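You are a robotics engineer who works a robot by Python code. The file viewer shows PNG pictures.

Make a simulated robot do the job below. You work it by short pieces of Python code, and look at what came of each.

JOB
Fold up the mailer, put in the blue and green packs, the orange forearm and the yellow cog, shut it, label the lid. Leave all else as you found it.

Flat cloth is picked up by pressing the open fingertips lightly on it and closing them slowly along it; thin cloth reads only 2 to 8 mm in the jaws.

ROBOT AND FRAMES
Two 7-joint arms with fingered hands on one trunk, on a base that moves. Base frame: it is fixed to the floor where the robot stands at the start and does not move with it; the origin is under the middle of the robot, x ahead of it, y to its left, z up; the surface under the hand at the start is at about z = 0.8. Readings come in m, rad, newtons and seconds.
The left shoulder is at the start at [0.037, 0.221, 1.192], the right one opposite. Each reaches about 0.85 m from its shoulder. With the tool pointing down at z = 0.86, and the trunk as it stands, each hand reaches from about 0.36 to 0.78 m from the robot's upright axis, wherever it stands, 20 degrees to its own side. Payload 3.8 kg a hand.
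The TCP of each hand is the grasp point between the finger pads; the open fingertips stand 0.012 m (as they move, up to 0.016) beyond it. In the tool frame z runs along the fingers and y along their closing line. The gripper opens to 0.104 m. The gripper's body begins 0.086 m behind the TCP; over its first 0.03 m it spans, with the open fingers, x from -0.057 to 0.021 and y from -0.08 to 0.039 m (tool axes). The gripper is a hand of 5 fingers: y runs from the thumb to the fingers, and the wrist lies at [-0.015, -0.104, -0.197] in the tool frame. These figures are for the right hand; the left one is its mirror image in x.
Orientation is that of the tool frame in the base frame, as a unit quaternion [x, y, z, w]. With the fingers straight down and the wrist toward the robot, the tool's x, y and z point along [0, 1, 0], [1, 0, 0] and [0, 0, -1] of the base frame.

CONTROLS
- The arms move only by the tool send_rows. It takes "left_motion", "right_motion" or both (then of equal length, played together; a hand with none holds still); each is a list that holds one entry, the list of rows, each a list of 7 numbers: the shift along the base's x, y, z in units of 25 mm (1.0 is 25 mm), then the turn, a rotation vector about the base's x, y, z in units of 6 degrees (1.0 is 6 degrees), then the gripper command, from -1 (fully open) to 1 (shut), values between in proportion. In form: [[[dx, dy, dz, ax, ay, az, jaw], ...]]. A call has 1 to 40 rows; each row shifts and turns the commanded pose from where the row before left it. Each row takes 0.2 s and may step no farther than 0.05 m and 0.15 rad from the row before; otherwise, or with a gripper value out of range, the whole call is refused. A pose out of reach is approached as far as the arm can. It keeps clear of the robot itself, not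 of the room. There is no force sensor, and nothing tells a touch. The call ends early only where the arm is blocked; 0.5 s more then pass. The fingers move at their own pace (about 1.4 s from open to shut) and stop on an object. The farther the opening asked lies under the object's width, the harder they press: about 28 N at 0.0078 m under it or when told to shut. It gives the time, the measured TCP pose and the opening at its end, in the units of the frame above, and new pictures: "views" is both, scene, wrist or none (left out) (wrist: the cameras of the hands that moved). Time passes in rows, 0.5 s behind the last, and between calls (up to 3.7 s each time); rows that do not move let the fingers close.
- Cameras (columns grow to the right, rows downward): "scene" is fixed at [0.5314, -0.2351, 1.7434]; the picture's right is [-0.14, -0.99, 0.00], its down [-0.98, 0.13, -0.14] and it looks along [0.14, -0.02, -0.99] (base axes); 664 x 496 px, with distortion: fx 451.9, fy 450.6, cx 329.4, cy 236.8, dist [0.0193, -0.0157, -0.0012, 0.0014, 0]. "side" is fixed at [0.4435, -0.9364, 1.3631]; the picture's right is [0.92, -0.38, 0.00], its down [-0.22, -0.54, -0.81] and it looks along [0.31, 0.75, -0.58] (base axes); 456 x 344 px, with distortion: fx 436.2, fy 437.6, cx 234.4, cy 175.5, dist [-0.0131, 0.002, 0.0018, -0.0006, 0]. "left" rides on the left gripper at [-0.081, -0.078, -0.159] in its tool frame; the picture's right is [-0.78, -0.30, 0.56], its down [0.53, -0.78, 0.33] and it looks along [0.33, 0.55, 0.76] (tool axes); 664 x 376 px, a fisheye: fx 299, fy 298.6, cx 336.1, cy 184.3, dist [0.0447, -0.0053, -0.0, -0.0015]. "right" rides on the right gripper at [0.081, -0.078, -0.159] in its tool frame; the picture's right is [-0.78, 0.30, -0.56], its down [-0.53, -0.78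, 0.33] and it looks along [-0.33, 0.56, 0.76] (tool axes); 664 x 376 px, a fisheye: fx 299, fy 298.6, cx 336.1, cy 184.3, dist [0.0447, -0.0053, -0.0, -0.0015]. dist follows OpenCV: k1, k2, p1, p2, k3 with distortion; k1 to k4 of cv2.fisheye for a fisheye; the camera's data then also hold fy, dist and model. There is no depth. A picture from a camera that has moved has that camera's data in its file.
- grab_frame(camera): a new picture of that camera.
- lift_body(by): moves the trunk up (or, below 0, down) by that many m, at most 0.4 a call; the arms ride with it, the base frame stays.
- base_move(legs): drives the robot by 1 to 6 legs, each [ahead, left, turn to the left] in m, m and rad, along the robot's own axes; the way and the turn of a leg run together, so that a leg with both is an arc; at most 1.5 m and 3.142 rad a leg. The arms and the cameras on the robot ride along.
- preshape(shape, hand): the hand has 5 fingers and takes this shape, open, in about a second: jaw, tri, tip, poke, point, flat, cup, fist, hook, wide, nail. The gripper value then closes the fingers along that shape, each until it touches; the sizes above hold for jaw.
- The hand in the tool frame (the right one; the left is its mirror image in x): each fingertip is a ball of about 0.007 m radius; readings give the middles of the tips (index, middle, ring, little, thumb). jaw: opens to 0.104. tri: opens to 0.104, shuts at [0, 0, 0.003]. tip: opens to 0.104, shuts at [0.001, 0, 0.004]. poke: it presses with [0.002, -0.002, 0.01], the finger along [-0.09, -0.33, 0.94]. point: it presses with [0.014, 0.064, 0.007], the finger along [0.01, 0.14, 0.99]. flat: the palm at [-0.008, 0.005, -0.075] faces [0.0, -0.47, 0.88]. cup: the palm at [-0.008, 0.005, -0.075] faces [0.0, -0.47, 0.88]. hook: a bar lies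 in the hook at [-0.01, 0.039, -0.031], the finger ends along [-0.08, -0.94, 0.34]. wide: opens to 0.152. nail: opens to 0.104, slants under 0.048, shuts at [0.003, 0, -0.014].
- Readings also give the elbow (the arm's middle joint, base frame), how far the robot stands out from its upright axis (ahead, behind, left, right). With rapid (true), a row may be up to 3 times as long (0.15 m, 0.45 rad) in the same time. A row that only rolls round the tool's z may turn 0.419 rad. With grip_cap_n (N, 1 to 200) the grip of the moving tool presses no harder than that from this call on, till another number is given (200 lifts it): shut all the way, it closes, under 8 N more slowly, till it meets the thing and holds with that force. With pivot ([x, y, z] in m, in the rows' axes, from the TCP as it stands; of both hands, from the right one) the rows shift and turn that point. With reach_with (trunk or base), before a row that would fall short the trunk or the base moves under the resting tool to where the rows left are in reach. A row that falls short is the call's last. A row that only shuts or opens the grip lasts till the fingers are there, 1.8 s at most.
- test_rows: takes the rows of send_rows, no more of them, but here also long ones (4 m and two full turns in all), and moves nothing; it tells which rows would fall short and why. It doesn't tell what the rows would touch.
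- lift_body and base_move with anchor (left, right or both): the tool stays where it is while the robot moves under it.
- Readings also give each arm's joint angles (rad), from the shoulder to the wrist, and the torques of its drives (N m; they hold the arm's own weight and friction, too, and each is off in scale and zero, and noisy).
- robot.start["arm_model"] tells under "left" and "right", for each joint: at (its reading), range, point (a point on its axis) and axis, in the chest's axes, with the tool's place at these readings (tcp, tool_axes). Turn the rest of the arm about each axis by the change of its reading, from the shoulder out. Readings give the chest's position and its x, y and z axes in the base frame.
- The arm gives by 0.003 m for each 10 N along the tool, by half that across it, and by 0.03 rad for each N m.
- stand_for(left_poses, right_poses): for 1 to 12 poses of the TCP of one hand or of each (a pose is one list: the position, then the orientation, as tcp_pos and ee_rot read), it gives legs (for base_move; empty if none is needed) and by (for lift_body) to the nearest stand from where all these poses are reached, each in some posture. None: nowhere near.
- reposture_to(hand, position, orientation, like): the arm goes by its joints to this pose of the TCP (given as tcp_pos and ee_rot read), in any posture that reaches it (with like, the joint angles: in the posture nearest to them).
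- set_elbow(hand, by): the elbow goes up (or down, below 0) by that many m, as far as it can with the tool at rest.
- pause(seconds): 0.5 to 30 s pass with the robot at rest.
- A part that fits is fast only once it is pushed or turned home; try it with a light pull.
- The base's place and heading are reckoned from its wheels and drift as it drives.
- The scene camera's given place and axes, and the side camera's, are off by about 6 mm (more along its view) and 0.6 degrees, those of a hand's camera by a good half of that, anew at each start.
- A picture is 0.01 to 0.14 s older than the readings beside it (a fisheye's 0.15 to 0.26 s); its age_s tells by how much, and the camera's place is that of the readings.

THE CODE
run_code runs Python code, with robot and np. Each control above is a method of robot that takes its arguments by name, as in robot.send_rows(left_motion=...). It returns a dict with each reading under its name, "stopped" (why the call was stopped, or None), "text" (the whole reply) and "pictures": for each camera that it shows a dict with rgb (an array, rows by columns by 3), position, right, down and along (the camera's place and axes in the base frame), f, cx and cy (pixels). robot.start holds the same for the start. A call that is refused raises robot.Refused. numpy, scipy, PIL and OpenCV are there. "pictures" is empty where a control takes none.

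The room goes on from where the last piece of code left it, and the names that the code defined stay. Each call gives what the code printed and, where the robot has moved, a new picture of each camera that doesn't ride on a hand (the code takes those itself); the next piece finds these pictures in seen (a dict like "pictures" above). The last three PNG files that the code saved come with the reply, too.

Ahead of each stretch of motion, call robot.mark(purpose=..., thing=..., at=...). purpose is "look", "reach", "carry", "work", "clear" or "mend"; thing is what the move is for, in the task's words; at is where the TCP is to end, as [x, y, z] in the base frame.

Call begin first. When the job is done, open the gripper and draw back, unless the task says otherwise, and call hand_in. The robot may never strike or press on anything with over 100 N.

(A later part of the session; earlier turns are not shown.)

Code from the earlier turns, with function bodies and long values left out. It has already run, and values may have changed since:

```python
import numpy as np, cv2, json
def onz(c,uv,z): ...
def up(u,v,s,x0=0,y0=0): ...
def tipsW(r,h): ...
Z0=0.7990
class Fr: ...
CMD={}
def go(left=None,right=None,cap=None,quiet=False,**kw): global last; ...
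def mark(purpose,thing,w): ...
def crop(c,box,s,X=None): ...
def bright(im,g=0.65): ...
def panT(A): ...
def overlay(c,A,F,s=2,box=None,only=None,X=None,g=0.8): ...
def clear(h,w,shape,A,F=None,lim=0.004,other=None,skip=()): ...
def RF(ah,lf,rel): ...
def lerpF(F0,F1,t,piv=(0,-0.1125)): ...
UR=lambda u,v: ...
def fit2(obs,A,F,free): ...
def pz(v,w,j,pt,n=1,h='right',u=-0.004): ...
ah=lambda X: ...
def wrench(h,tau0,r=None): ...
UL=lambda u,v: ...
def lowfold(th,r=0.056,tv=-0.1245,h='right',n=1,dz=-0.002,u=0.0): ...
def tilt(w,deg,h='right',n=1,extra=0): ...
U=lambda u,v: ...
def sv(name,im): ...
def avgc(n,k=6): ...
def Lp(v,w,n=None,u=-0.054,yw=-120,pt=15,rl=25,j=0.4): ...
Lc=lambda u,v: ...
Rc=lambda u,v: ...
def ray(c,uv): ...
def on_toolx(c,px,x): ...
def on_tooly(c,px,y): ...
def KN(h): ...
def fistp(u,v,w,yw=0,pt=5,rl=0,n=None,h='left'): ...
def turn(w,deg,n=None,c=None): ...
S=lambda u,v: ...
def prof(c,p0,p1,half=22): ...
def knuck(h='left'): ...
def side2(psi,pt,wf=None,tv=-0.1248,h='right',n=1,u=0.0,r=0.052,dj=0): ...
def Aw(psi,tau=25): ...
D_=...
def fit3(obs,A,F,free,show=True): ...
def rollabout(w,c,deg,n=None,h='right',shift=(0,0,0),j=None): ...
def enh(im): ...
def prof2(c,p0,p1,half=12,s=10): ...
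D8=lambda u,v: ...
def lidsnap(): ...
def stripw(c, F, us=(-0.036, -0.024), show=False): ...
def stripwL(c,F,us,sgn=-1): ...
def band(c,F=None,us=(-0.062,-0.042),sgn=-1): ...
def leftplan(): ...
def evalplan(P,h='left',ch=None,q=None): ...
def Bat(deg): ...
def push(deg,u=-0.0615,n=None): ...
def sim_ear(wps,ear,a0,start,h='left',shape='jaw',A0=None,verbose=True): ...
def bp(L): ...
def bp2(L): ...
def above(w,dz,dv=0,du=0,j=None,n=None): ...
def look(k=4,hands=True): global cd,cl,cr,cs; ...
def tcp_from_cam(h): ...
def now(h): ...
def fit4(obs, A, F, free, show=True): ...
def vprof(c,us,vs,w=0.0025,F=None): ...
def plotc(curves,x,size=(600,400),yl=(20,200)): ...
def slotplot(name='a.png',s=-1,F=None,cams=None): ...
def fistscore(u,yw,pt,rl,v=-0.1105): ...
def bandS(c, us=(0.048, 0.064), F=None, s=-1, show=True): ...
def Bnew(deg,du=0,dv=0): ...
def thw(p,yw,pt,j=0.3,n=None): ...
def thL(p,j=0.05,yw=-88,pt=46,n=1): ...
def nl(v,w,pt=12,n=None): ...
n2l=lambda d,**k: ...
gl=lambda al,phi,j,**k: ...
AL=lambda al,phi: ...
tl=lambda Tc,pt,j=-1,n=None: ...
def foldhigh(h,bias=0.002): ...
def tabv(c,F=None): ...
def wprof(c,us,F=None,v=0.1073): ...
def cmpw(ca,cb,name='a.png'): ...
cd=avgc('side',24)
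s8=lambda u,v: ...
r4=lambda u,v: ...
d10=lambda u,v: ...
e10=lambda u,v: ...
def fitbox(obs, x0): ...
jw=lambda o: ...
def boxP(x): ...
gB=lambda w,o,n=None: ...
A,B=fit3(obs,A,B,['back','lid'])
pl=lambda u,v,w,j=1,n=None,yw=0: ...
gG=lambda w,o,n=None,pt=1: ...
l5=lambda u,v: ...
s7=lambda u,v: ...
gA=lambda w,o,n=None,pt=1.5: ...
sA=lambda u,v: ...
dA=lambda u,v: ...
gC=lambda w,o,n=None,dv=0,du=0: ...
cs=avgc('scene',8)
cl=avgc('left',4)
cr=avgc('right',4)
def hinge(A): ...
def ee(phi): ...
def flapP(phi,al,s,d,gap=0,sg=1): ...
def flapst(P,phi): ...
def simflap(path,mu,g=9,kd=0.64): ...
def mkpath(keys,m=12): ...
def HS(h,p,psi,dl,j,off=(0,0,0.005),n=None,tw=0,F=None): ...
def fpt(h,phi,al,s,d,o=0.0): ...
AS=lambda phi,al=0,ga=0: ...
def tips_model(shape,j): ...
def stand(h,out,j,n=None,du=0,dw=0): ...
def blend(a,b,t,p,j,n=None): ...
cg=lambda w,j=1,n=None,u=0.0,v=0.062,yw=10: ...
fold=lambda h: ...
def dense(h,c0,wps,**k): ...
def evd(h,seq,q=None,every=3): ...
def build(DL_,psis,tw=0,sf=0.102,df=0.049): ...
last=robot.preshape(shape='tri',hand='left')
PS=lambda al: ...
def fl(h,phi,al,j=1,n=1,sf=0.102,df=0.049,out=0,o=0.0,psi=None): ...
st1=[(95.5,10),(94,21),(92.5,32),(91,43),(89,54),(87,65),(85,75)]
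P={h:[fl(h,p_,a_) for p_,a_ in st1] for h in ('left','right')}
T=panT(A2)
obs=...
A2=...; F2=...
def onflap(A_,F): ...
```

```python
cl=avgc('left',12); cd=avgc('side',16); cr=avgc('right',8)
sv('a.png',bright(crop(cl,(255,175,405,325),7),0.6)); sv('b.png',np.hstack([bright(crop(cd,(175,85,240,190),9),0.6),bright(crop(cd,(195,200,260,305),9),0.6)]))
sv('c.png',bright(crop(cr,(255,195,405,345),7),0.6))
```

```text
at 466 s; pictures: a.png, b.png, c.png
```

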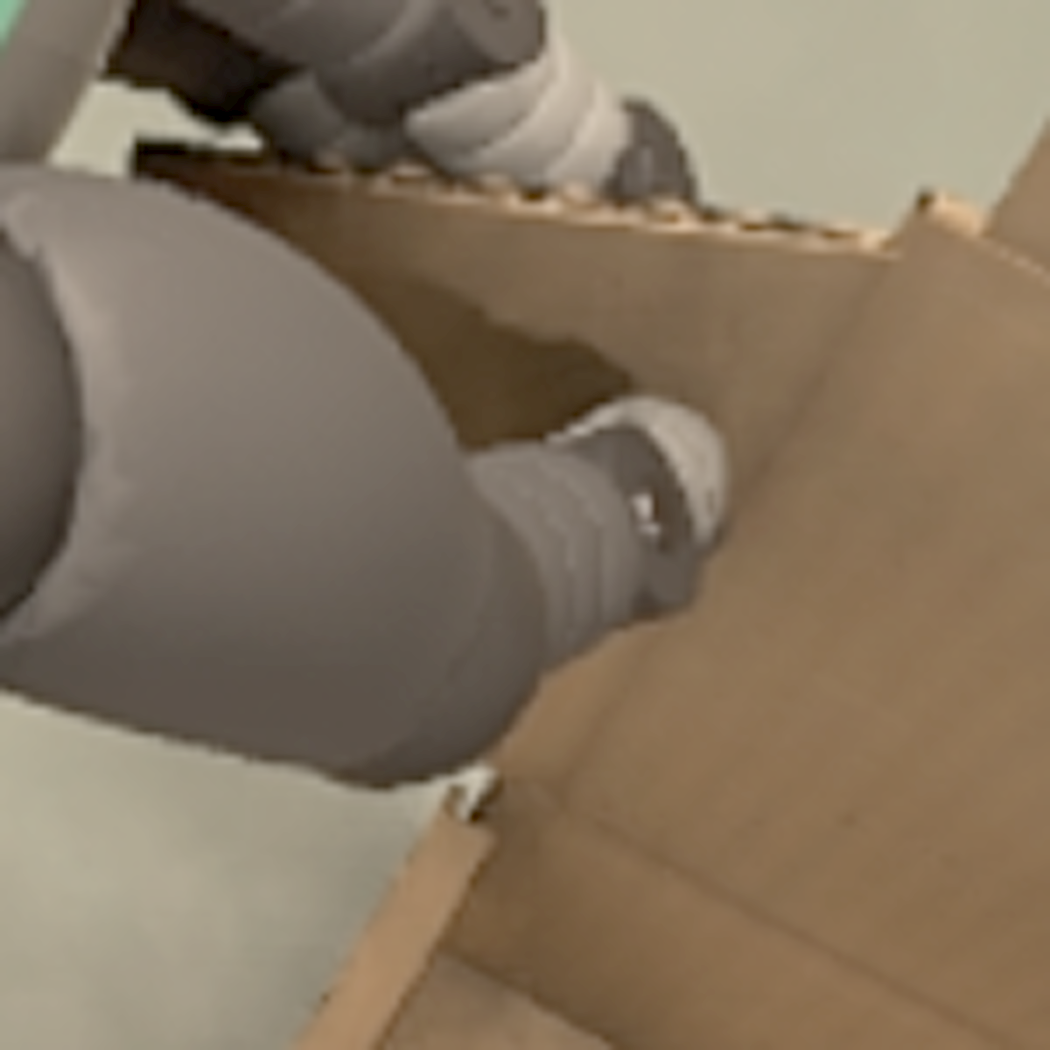

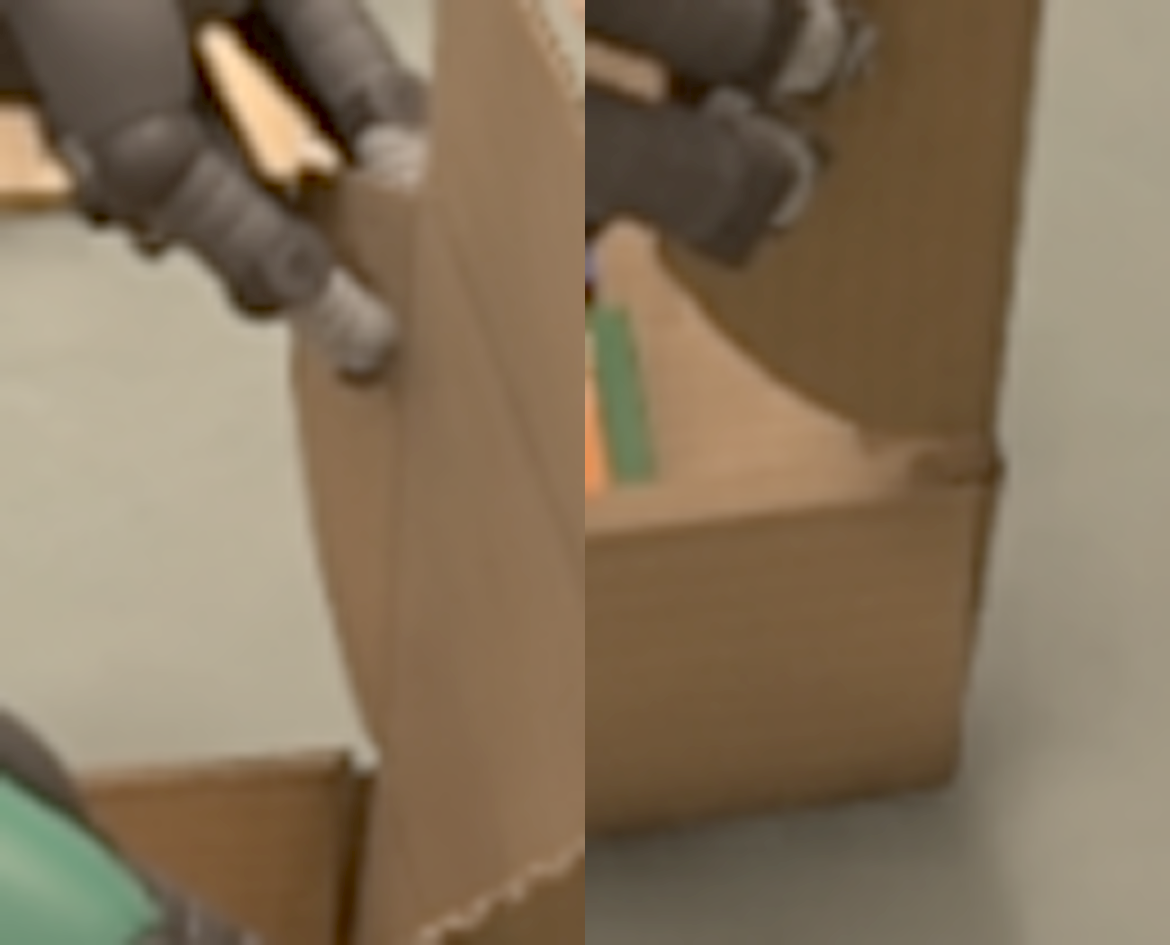

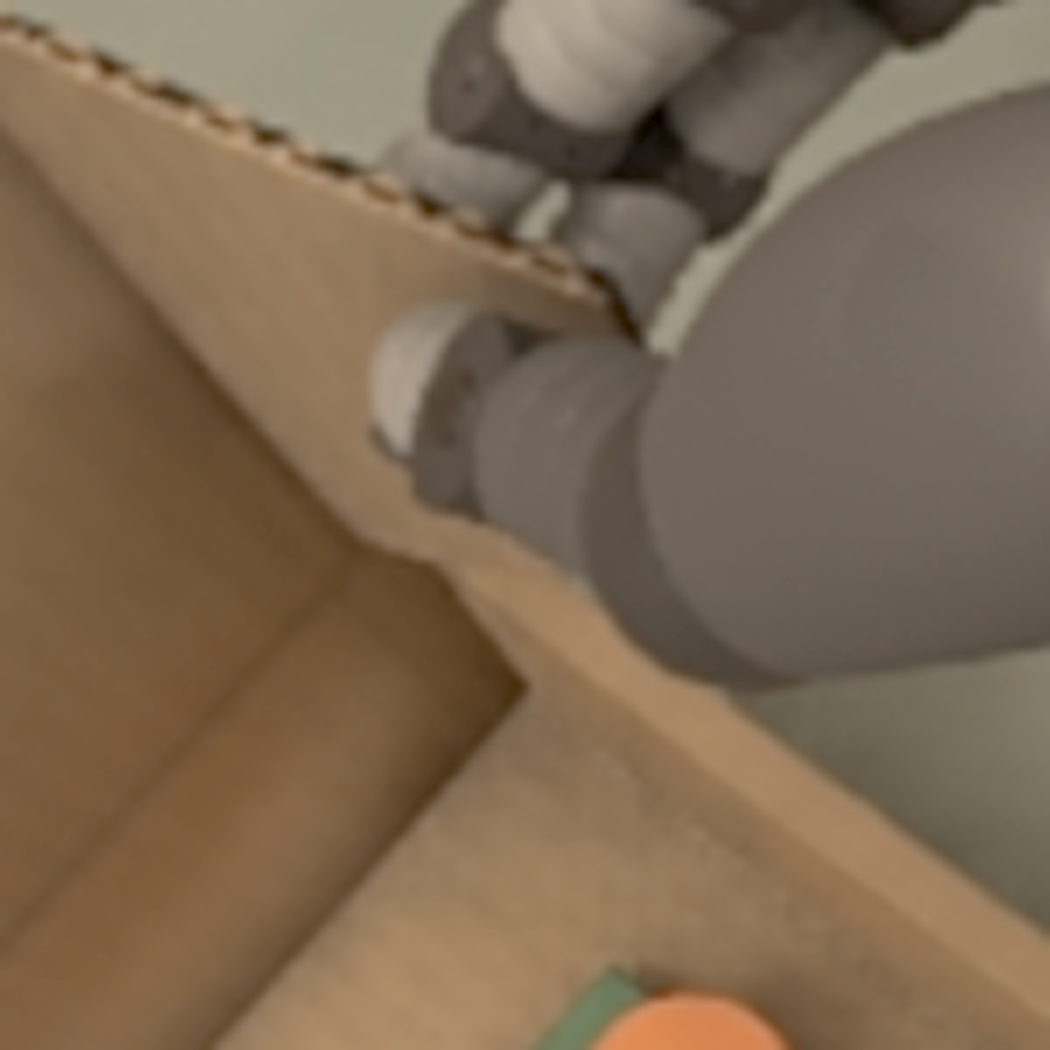

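```python
l7=lambda u,v: up(u,v,7,255,175); r7=lambda u,v: up(u,v,7,255,195); d9a=lambda u,v: up(u,v,9,175,85); d9b=lambda u,v: up(u-585,v,9,195,200); s6=lambda u,v: up(u,v,6,290,175)
obs=[(cs,'oR',(-0.0755,-0.191),s6(967,803)),(cs,'oL',(-0.0755,0.191),s6(232,762)),(cs,'lid',(0.293,0.1045),s6(318,157)),(cs,'lid',(0.293,-0.1045),s6(1077,200)),(cs,'dR',(0.2645,-0.17),s6(1116,450)),(cs,'lid',(0.148,-0.1045),s6(940,327)),
(cl,'lid',(0.293,0.1045),l7(925,200)),(cl,'dL',(0.2645,0.17),l7(135,162)),(cl,'oL',(0.0755,0.191),l7(455,790)),(cl,'back',(0.148,0.1125),l7(500,780)),(cl,'lid',(0.293,-0.1045),Lc(1129,605)),
(cr,'lid',(0.293,-0.1045),Rc(423,1010)),(cr,'dR',(0.2645,-0.17),r7(603,292)),(cr,'oR',(-0.0755,-0.191),Rc(812,1332)),
(cd,'oR',(-0.0755,-0.1165),D_(143,1074)),(cd,'oR',(0.0755,-0.1165),d9b(955,780)),(cd,'oR',(-0.0755,-0.191),D_(115,928)),(cd,'back',(0.148,-0.1125),d9b(997,455)),(cd,'lid',(0.293,-0.1045),D_(624,492)),(cd,'dL',(0.2645,0.17),d9a(300,172))]
A2,F2=fit3(obs,dict(A,lid=5,dL=20,dR=70),F2,['lid','dL','dR','back','pitch','roll','h']); onflap(A2,F2)
A3,F3=fit3(obs,dict(A,lid=5,dL=20,dR=70),F2,['lid','dL','dR','back']); onflap(A3,F3)
```

```text
cen [ 0.5771 -0.361 ] yaw -11.83 {'lid': 1.5, 'dL': 14.6, 'dR': 73.1, 'back': 85.0, 'pitch': 1.5, 'roll': -0.4, 'h': 0.002} res [-0.2  1.4 -0.7 -0.8 -0.7 -2.2  0.4 -0.6 -0.  -0.6  0.3 -0.1 -0.5 -0.3 -1.8 -0.5  0.5 -0.2 -0.  -0.5 -0.6  1.  -0.5 -0.6  0.8  0.4  2.  -1.2 -0.   0.7  0.6
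  0.5  1.2 -0.3 -0.2  1.6  0.6  1.   0.6 -1.7]
left (s,d,n) [[110.1, 11.9, -6.8], [97.2, 24.3, -5.7], [102.8, 11.9, 7.6]]
right (s,d,n) [[105.3, 41.1, -8.8], [92.2, 52.6, -9.5], [101.1, 48.2, 5.8]]
cen [ 0.5785 -0.3604] yaw -11.75 {'lid': 0.4, 'dL': 14.9, 'dR': 73.2, 'back': 84.5} res [-1.   1.7 -0.9 -0.3 -0.5 -2.3  0.4 -0.6 -0.1 -0.6 -0.1 -0.2  0.3 -0.5 -2.  -0.6 -0.4 -0.  -0.5 -0.8 -1.1  1.1  0.1 -0.5  1.   0.5  1.4 -0.4  1.2  2.1  1.3
  0.2  1.2  1.8 -0.2  1.6  0.8  1.5  0.4 -2.1]
left (s,d,n) [[109.4, 11.9, -7.0], [96.4, 24.2, -6.0], [102.1, 12.0, 7.3]]
right (s,d,n) [[106.1, 41.3, -8.6], [92.9, 52.9, -9.4], [101.8, 48.4, 6.0]]
at 466 s; pictures: none, as the robot has not moved
```

```python
B=F3; A=dict(A,back=84.9,lid=0); HG=hinge(A); COR={'left':np.array([0.002,-0.002,-0.003]),'right':np.array([0.001,0.001,-0.0035])}
l0=dict(above(CMD['left'],-0.003),n=1,j=0.75); 
Lw=[l0,dict(l0,j=0.5),fl('left',95,12,0.5,n=2,df=0.032,psi=60),fl('left',95,9,0.5,n=2,df=0.050,psi=72)]
Rw=[dict(above(CMD['right'],-0.003),n=1)]
for w in Lw: print(B.b(w['p']),clear('left',w,'tri',AS(95,12),lim=0.003))
mark('mend','mailer: regrip the left dust flap',Lw[-1]); go(Lw,Rw,cap=10)
look(6)
```

```text
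[0.0854 0.1143 0.1743] ['lid:thT 3', 'dL:idxP -3']
[0.0854 0.1143 0.1743] ['dL:ringP -0']
[0.0828 0.1369 0.178 ] []
[0.0823 0.1552 0.1781] []
t 468.9 6 rows
left tri tcp [0.0796 0.1548 0.178 ] ypr [ 26.2  -5.6 -45.1] err mm [-2.7 -0.5 -0.1] deg [-0.2 -0.4  0. ] w 0.0262
   idx [0.1021 0.1546 0.1804] mid [0.0966 0.1656 0.1671] thumb [0.0616 0.1445 0.1773] | tool idx [-0.0088, 0.0205, 0.0035] th [-0.0004, -0.0205, 0.0034]
   q [0.78, 1.005, -0.89, 2.217, 0.545, -1.021, 1.885] tau [10.75, 4.62, 6.47, 1.91, -0.79, 0.4, 0.12] elbow [-0.25  0.53  0.27]
right tri tcp [ 0.0405 -0.1221  0.1774] ypr [-69.5  -5.6  45.3] err mm [-3.  -1.3  3.1] deg [-0.1 -0.7 -0.2] w 0.002
   idx [ 0.0509 -0.1247  0.1801] mid [ 0.0396 -0.1303  0.1684] thumb [ 0.0395 -0.115   0.1767] | tool idx [0.0081, 0.0065, 0.0038] th [0.0006, -0.0068, 0.0023]
   q [0.421, 0.829, -0.614, 2.396, 0.051, -1.642, 2.236] tau [5.7, 4.48, 1.87, 1.84, 0.37, 0.26, -0.24] elbow [-0.32 -0.35  0.2 ]
at 469 s; pictures: scene, side, a.png, b.png, c.png
```

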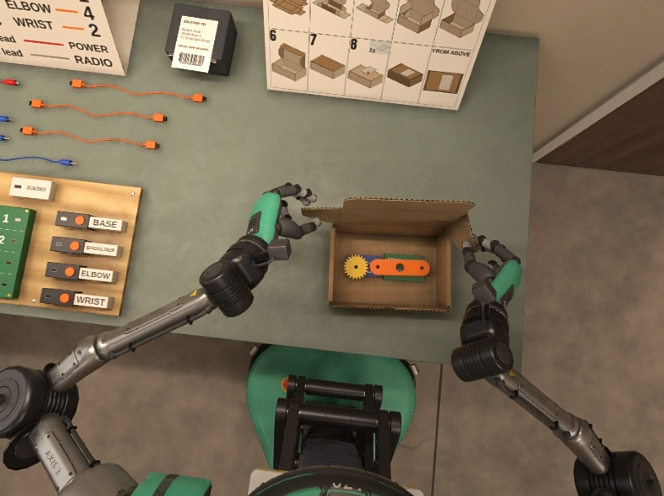

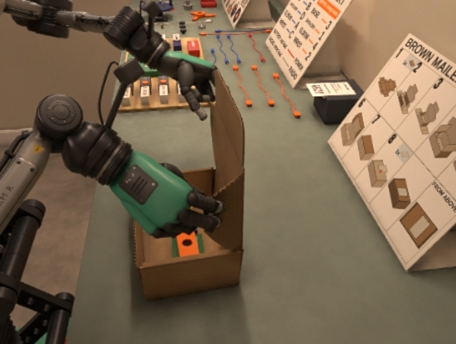

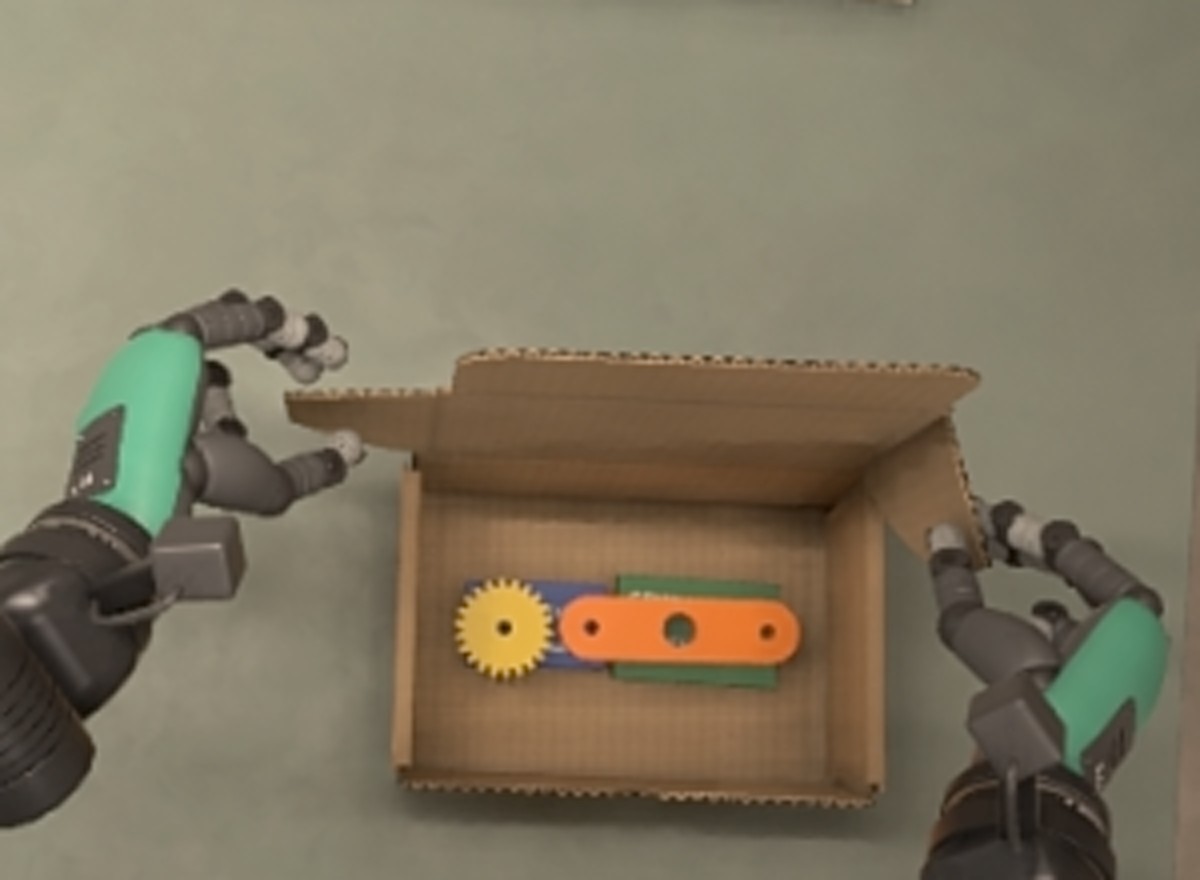

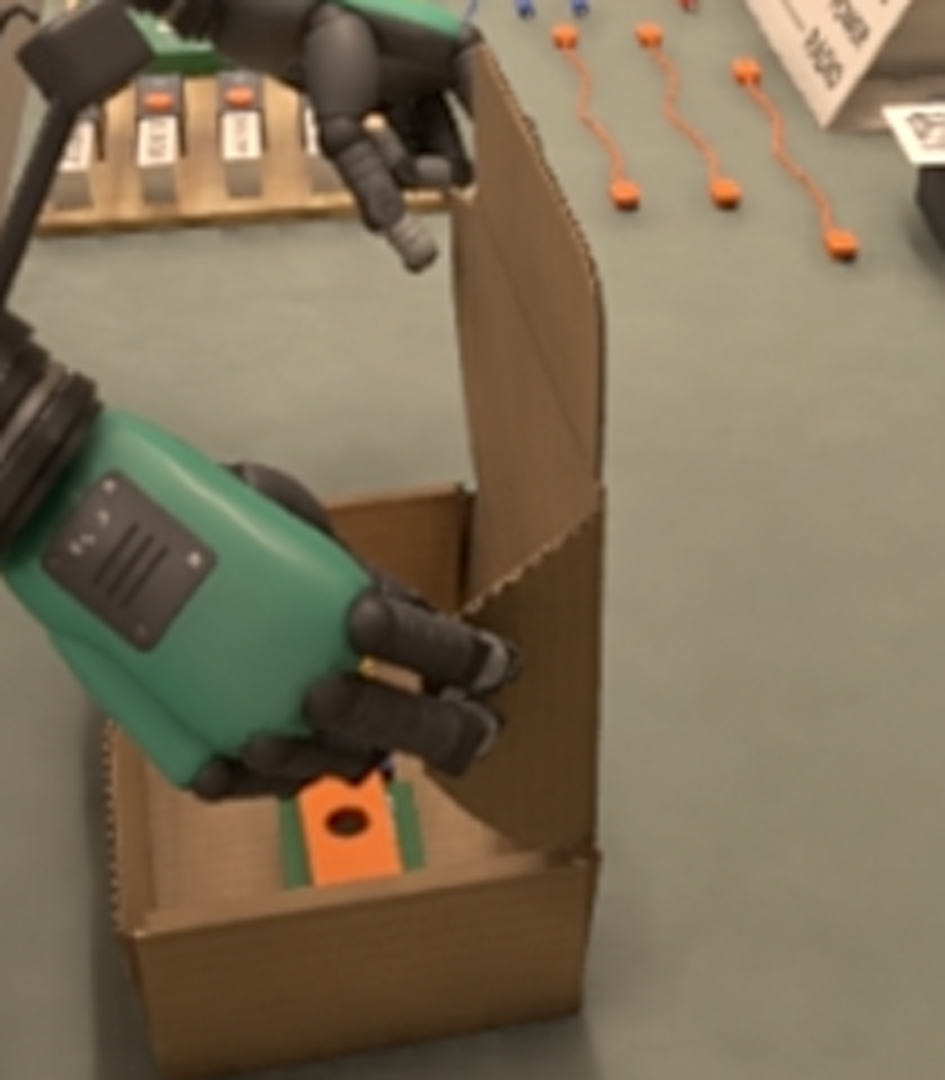

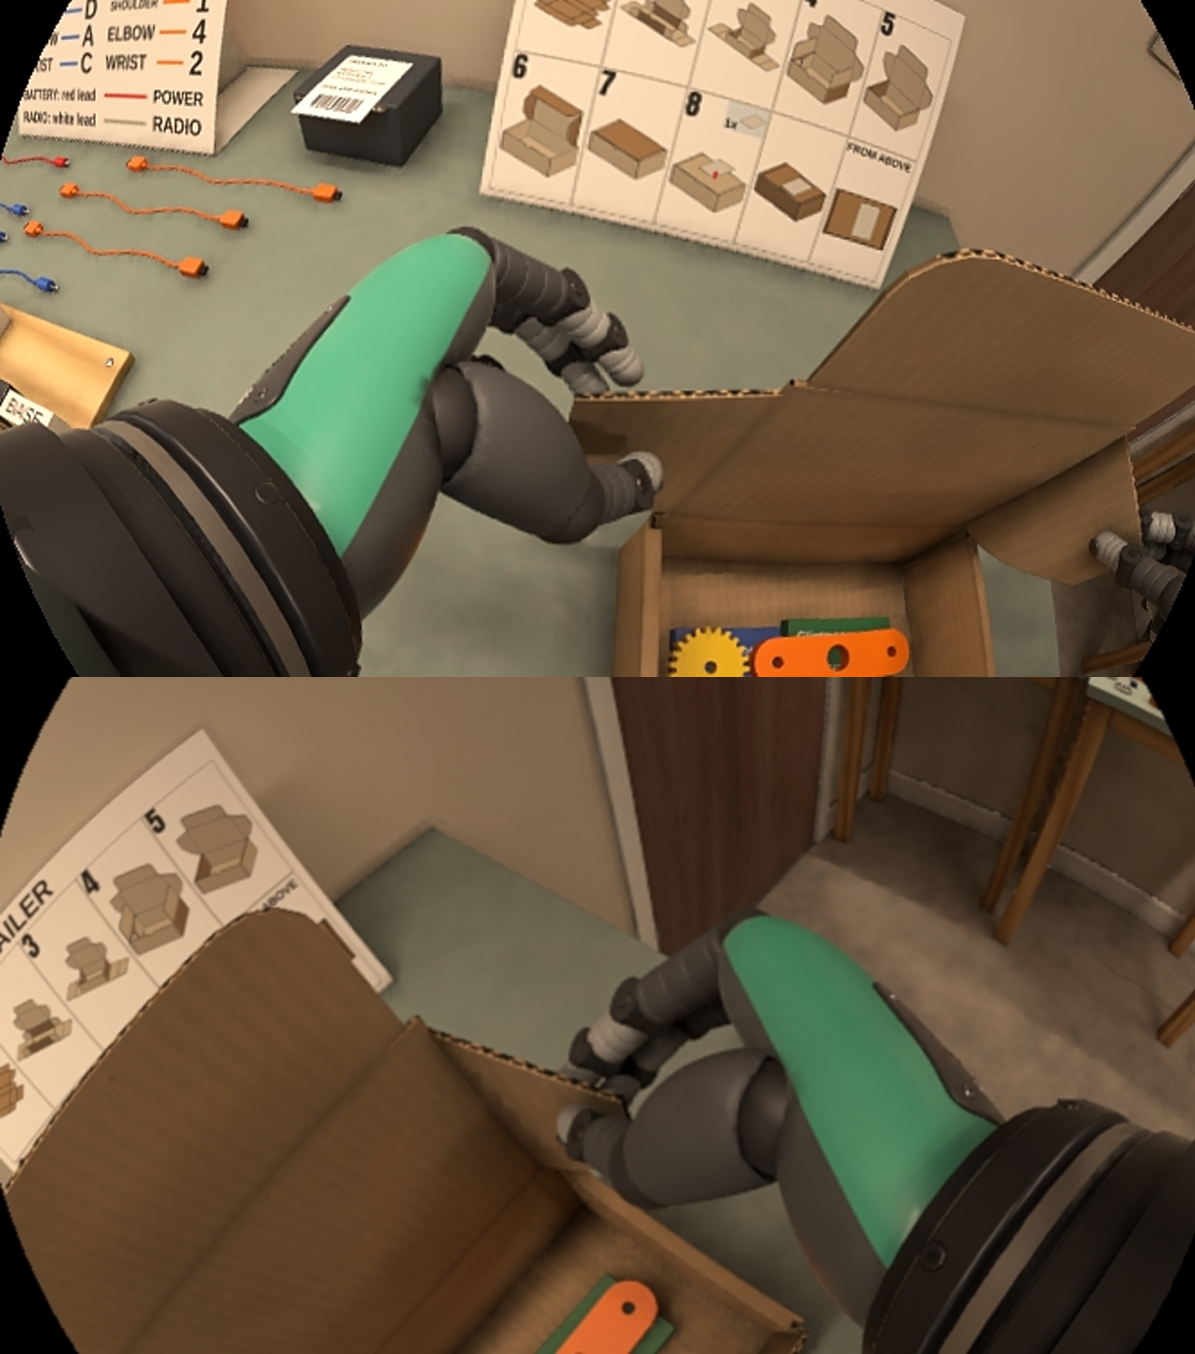

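```python
obs=[(cs,'oR',(-0.0755,-0.191),S(882,790)),(cs,'oL',(-0.0755,0.191),S(396,767)),(cs,'oL',(0.0755,0.191),S(404,468)),(cs,'lid',(0.293,0.1045),S(440,391)),(cs,'lid',(0.293,-0.1045),S(950,413)),(cs,'dR',(0.2645,-0.17),S(988,563)),(cs,'dL',(0.2645,0.17),S(287,396)),
(cl,'lid',(0.293,0.1045),Lc(792,381)),(cl,'dL',(0.2645,0.17),Lc(576,397)),(cl,'lid',(0.293,-0.1045),Lc(1133,427)),(cl,'oR',(0.0755,-0.191),Lc(976,536)),
(cr,'lid',(0.293,-0.1045),Rc(416,1018)),(cr,'dR',(0.2645,-0.17),Rc(622,1099)),(cr,'oR',(-0.0755,-0.191),Rc(804,1327)),
(cd,'oR',(0.0755,-0.1165),D_(581,1010)),(cd,'oR',(-0.0755,-0.191),D_(133,935)),(cd,'back',(0.148,-0.1125),D_(600,857)),(cd,'lid',(0.293,-0.1045),D_(603,484)),(cd,'oL',(0.0755,0.191),D_(461,482))]
A2,F2=fit3(obs,dict(A,lid=5,dL=5,dR=70),B,['lid','dL','dR','back','pitch','roll','h']); onflap(A2,F2)
A3,F3=fit3(obs,dict(A,lid=5,dL=5,dR=70),B,['lid','dL','dR','back']); onflap(A3,F3)
```

```text
cen [ 0.5809 -0.3593] yaw -9.99 {'lid': 4.6, 'dL': 0.1, 'dR': 68.9, 'back': 83.7, 'pitch': -1.0, 'roll': 0.2, 'h': 0.0011} res [ 0.1  0.7 -0.8  1.4  0.3 -1.9 -0.1 -2.1  0.7 -2.4  0.2 -0.1 -1.  -1.1 -0.6  0.1 -1.9  0.2  0.4  0.  -2.2 -1.4  0.8 -0.9  1.8  0.7  3.1 -0.7  1.2 -0.9  0.3
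  0.7  0.  -1.5  0.6  0.8  0.7 -1. ]
left (s,d,n) [[102.6, 45.9, -23.0], [89.2, 57.1, -18.0], [99.1, 37.1, 17.7]]
right (s,d,n) [[102.4, 42.5, -7.9], [90.7, 54.9, -8.8], [98.9, 49.2, 5.4]]
cen [ 0.58 -0.36] yaw -10.11 {'lid': 3.8, 'dL': -0.2, 'dR': 68.9, 'back': 84.7} res [ 0.4  0.5 -0.6  1.   0.7 -2.1  0.1 -2.5  0.5 -2.7  0.1 -0.3 -0.6 -1.6 -2.5  0.4 -1.6  0.5 -1.5  0.2 -3.  -1.2  1.9  0.   1.7  0.7  3.2 -1.3  0.7  0.6  0.5
  0.5 -0.5 -0.1  1.3  2.1  1.3  0.4]
left (s,d,n) [[105.8, 46.5, -21.8], [92.4, 57.7, -16.9], [101.7, 37.4, 18.9]]
right (s,d,n) [[104.0, 42.7, -7.4], [92.0, 55.0, -8.3], [100.3, 49.4, 5.9]]
at 469 s; pictures: none, as the robot has not moved
```

```python
B=F3; A=dict(A,back=84.8); HG=hinge(A)
def fl(h,phi,al,psi,j=1,n=1,sf=0.102,df=0.049,out=0,o=0.0,dw=0,F=None):
    s=1 if h=='left' else -1; cor=np.array([0.0025,-s*np.interp(psi,[30,70],[0.0013,0]),-np.interp(psi,[30,50,72,83],[0.0032,0.002,0,-0.0015])+dw])
    w=HS(h,fpt(h,phi,al,sf,df,o)+cor,psi,45,j,tw=6,n=n,F=F); w['p']=w['p']-out*w['R'][:,2]; return w
Lw=[fl('left',91.5,1,74,0.8),fl('left',91.5,1,74,1),fl('left',91.5,1,74,1)]
mark('mend','mailer: regrip the left dust flap',Lw[-1]); go(Lw,[dict(CMD['right'],n=1)],cap=15)
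look(3)
```

```text
t 470.6 3 rows
left tri tcp [0.0803 0.1568 0.1813] ypr [ 23.9  -5.5 -45.1] err mm [-3.5 -0.1  0.3] deg [-0.2 -0.5 -0.2] w 0.0
   idx [0.0844 0.1485 0.1848] mid [0.0837 0.1621 0.1723] thumb [0.0715 0.1518 0.1794] | tool idx [-0.009, 0.0008, 0.004] th [0.0006, -0.0099, 0.003]
   q [0.777, 1.03, -0.881, 2.227, 0.567, -1.007, 1.874] tau [10.96, 4.82, 6.88, 1.55, -0.76, 0.56, 0.06] elbow [-0.23  0.54  0.28]
right tri tcp [ 0.0356 -0.1238  0.1771] ypr [-71.1  -5.6  45.4] err mm [-3.1 -1.2  2.8] deg [-0.  -0.8 -0.2] w 0.0021
   idx [ 0.0458 -0.1266  0.1801] mid [ 0.0345 -0.132   0.1681] thumb [ 0.0348 -0.1167  0.1764] | tool idx [0.0083, 0.0063, 0.0035] th [0.0006, -0.0068, 0.0023]
   q [0.421, 0.829, -0.616, 2.395, 0.051, -1.642, 2.236] tau [5.83, 4.32, 2.26, 1.86, 0.22, 0.44, -0.2] elbow [-0.33 -0.34  0.2 ]
at 471 s; pictures: scene, side, a.png, b.png, c.png
```

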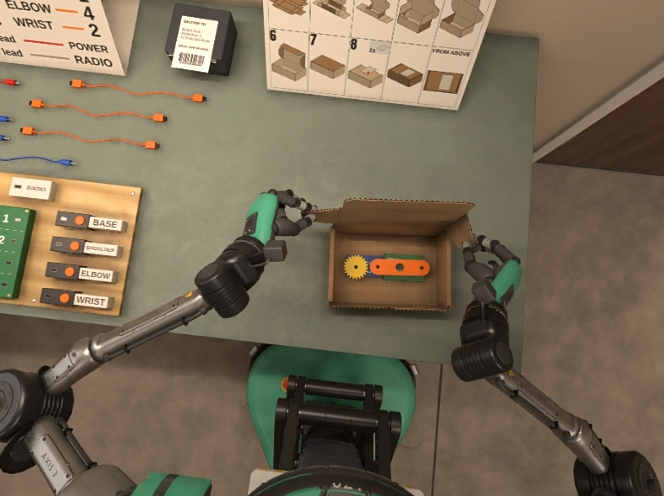

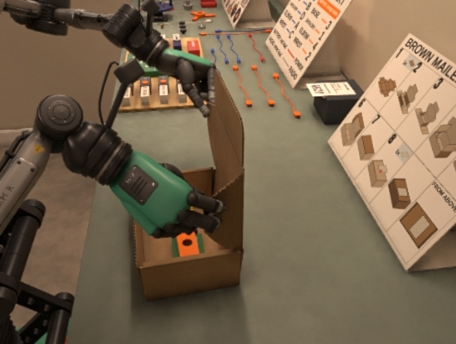

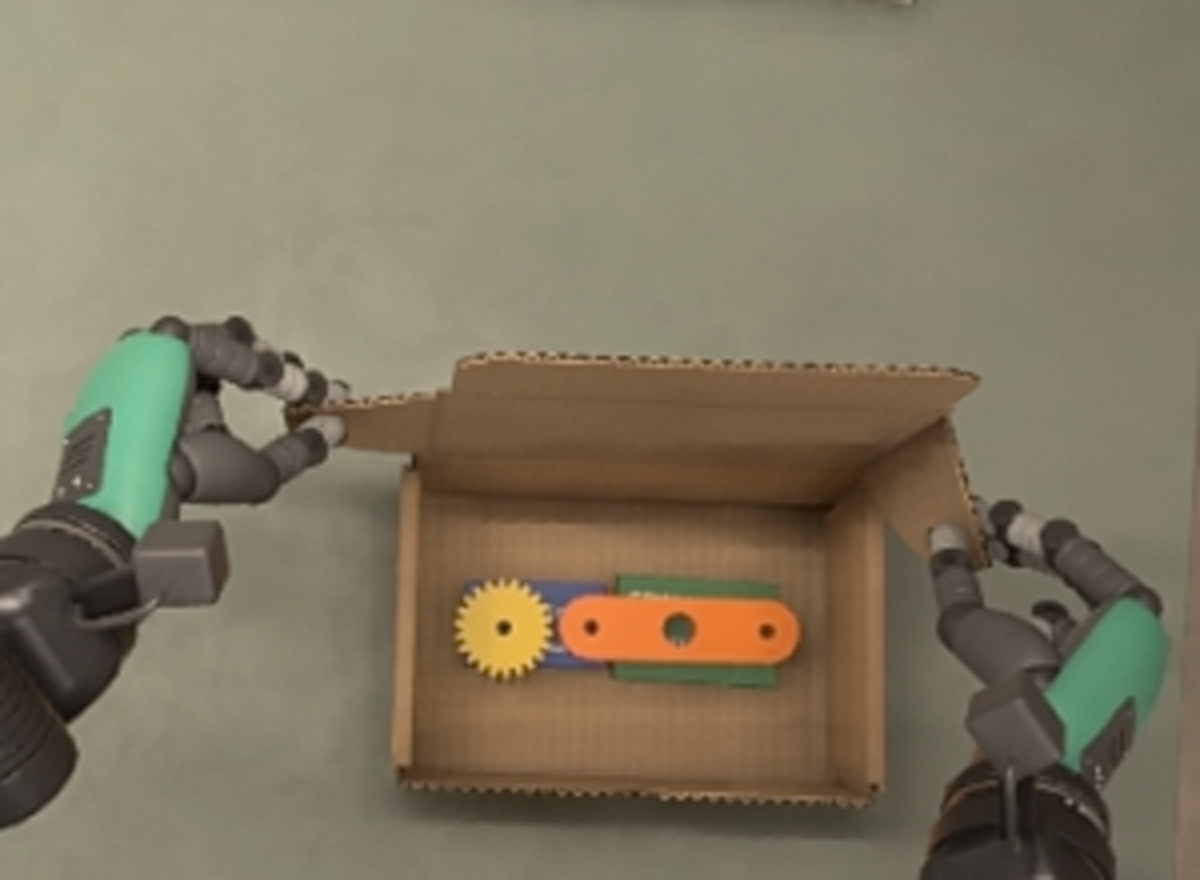

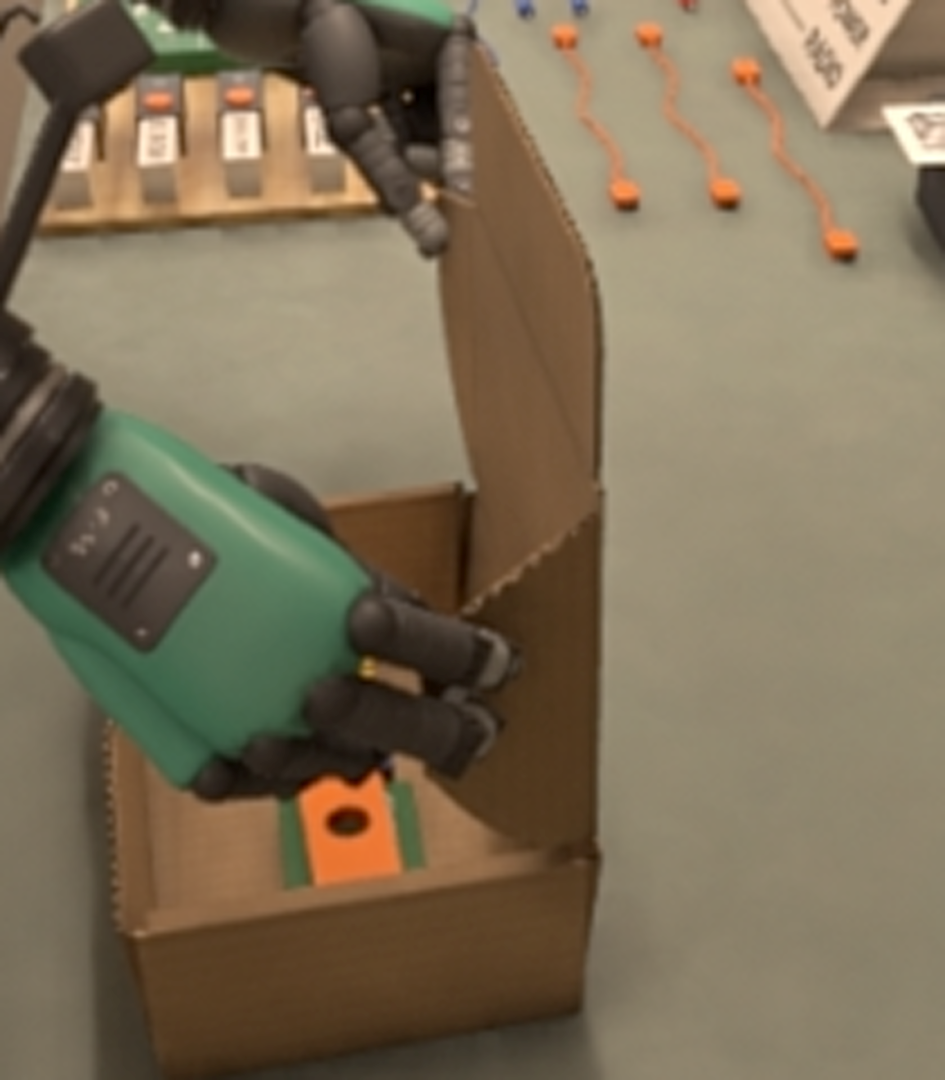

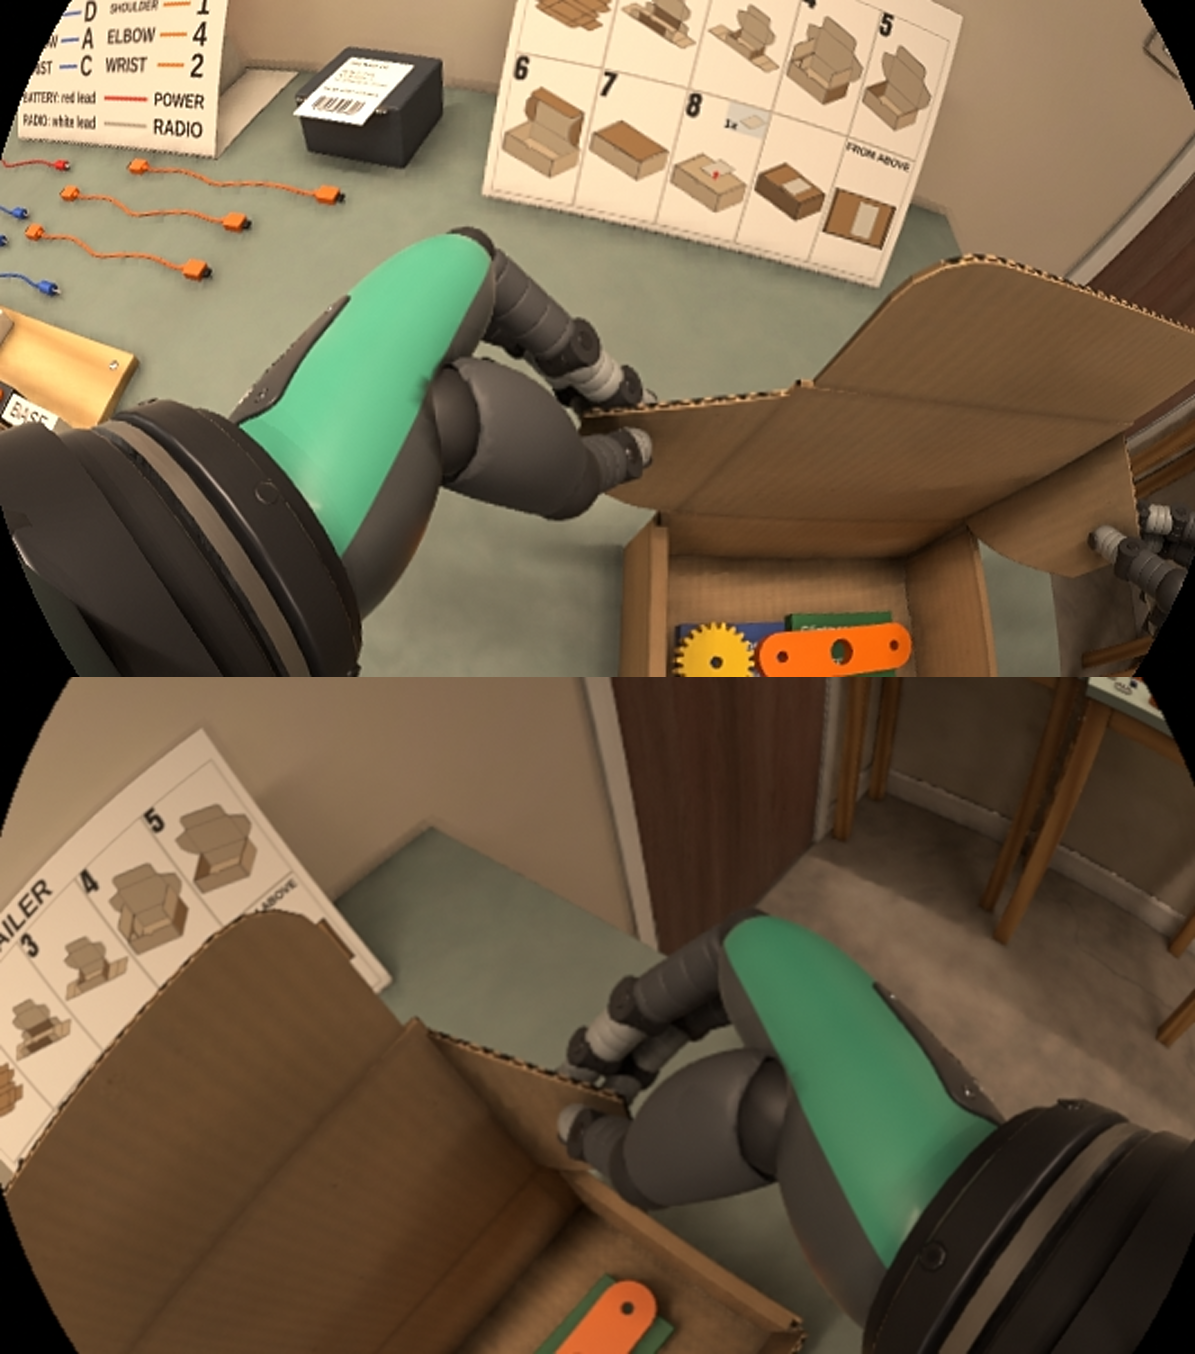

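```python
Lw=[fl('left',91.5,a_,p_,sf=0.103) for a_,p_ in ((11,66),(20,58),(29,50),(38,43))]
mark('work','mailer: fold the dust flaps in',Lw[-1]); go(Lw,cap=15)
look(3)
sv('b.png',overlay(cs,dict(AS(91.5,69),dL=43),B,4,(230,110,530,330),only=['lid','tuck','dL','dR','sL','sR']))
```

```text
t 471.9 4 rows
left tri tcp [0.0522 0.146  0.1802] ypr [ 55.3  -5.5 -44.8] err mm [-0.7  1.4  0.1] deg [ 0.2 -0.3  0.2] w 0.0
   idx [0.0604 0.1419 0.184 ] mid [0.053  0.1517 0.1717] thumb [0.0473 0.1381 0.1783] | tool idx [-0.0091, 0.0016, 0.0036] th [0.001, -0.0091, 0.0026]
   q [0.768, 0.703, -1.005, 2.33, 0.077, -1.737, 2.34] tau [10.27, 0.51, 3.91, 2.39, -0.41, 0.88, 0.01] elbow [-0.2   0.47  0.22]
at 472 s; pictures: scene, side, a.png, c.png, b.png
```

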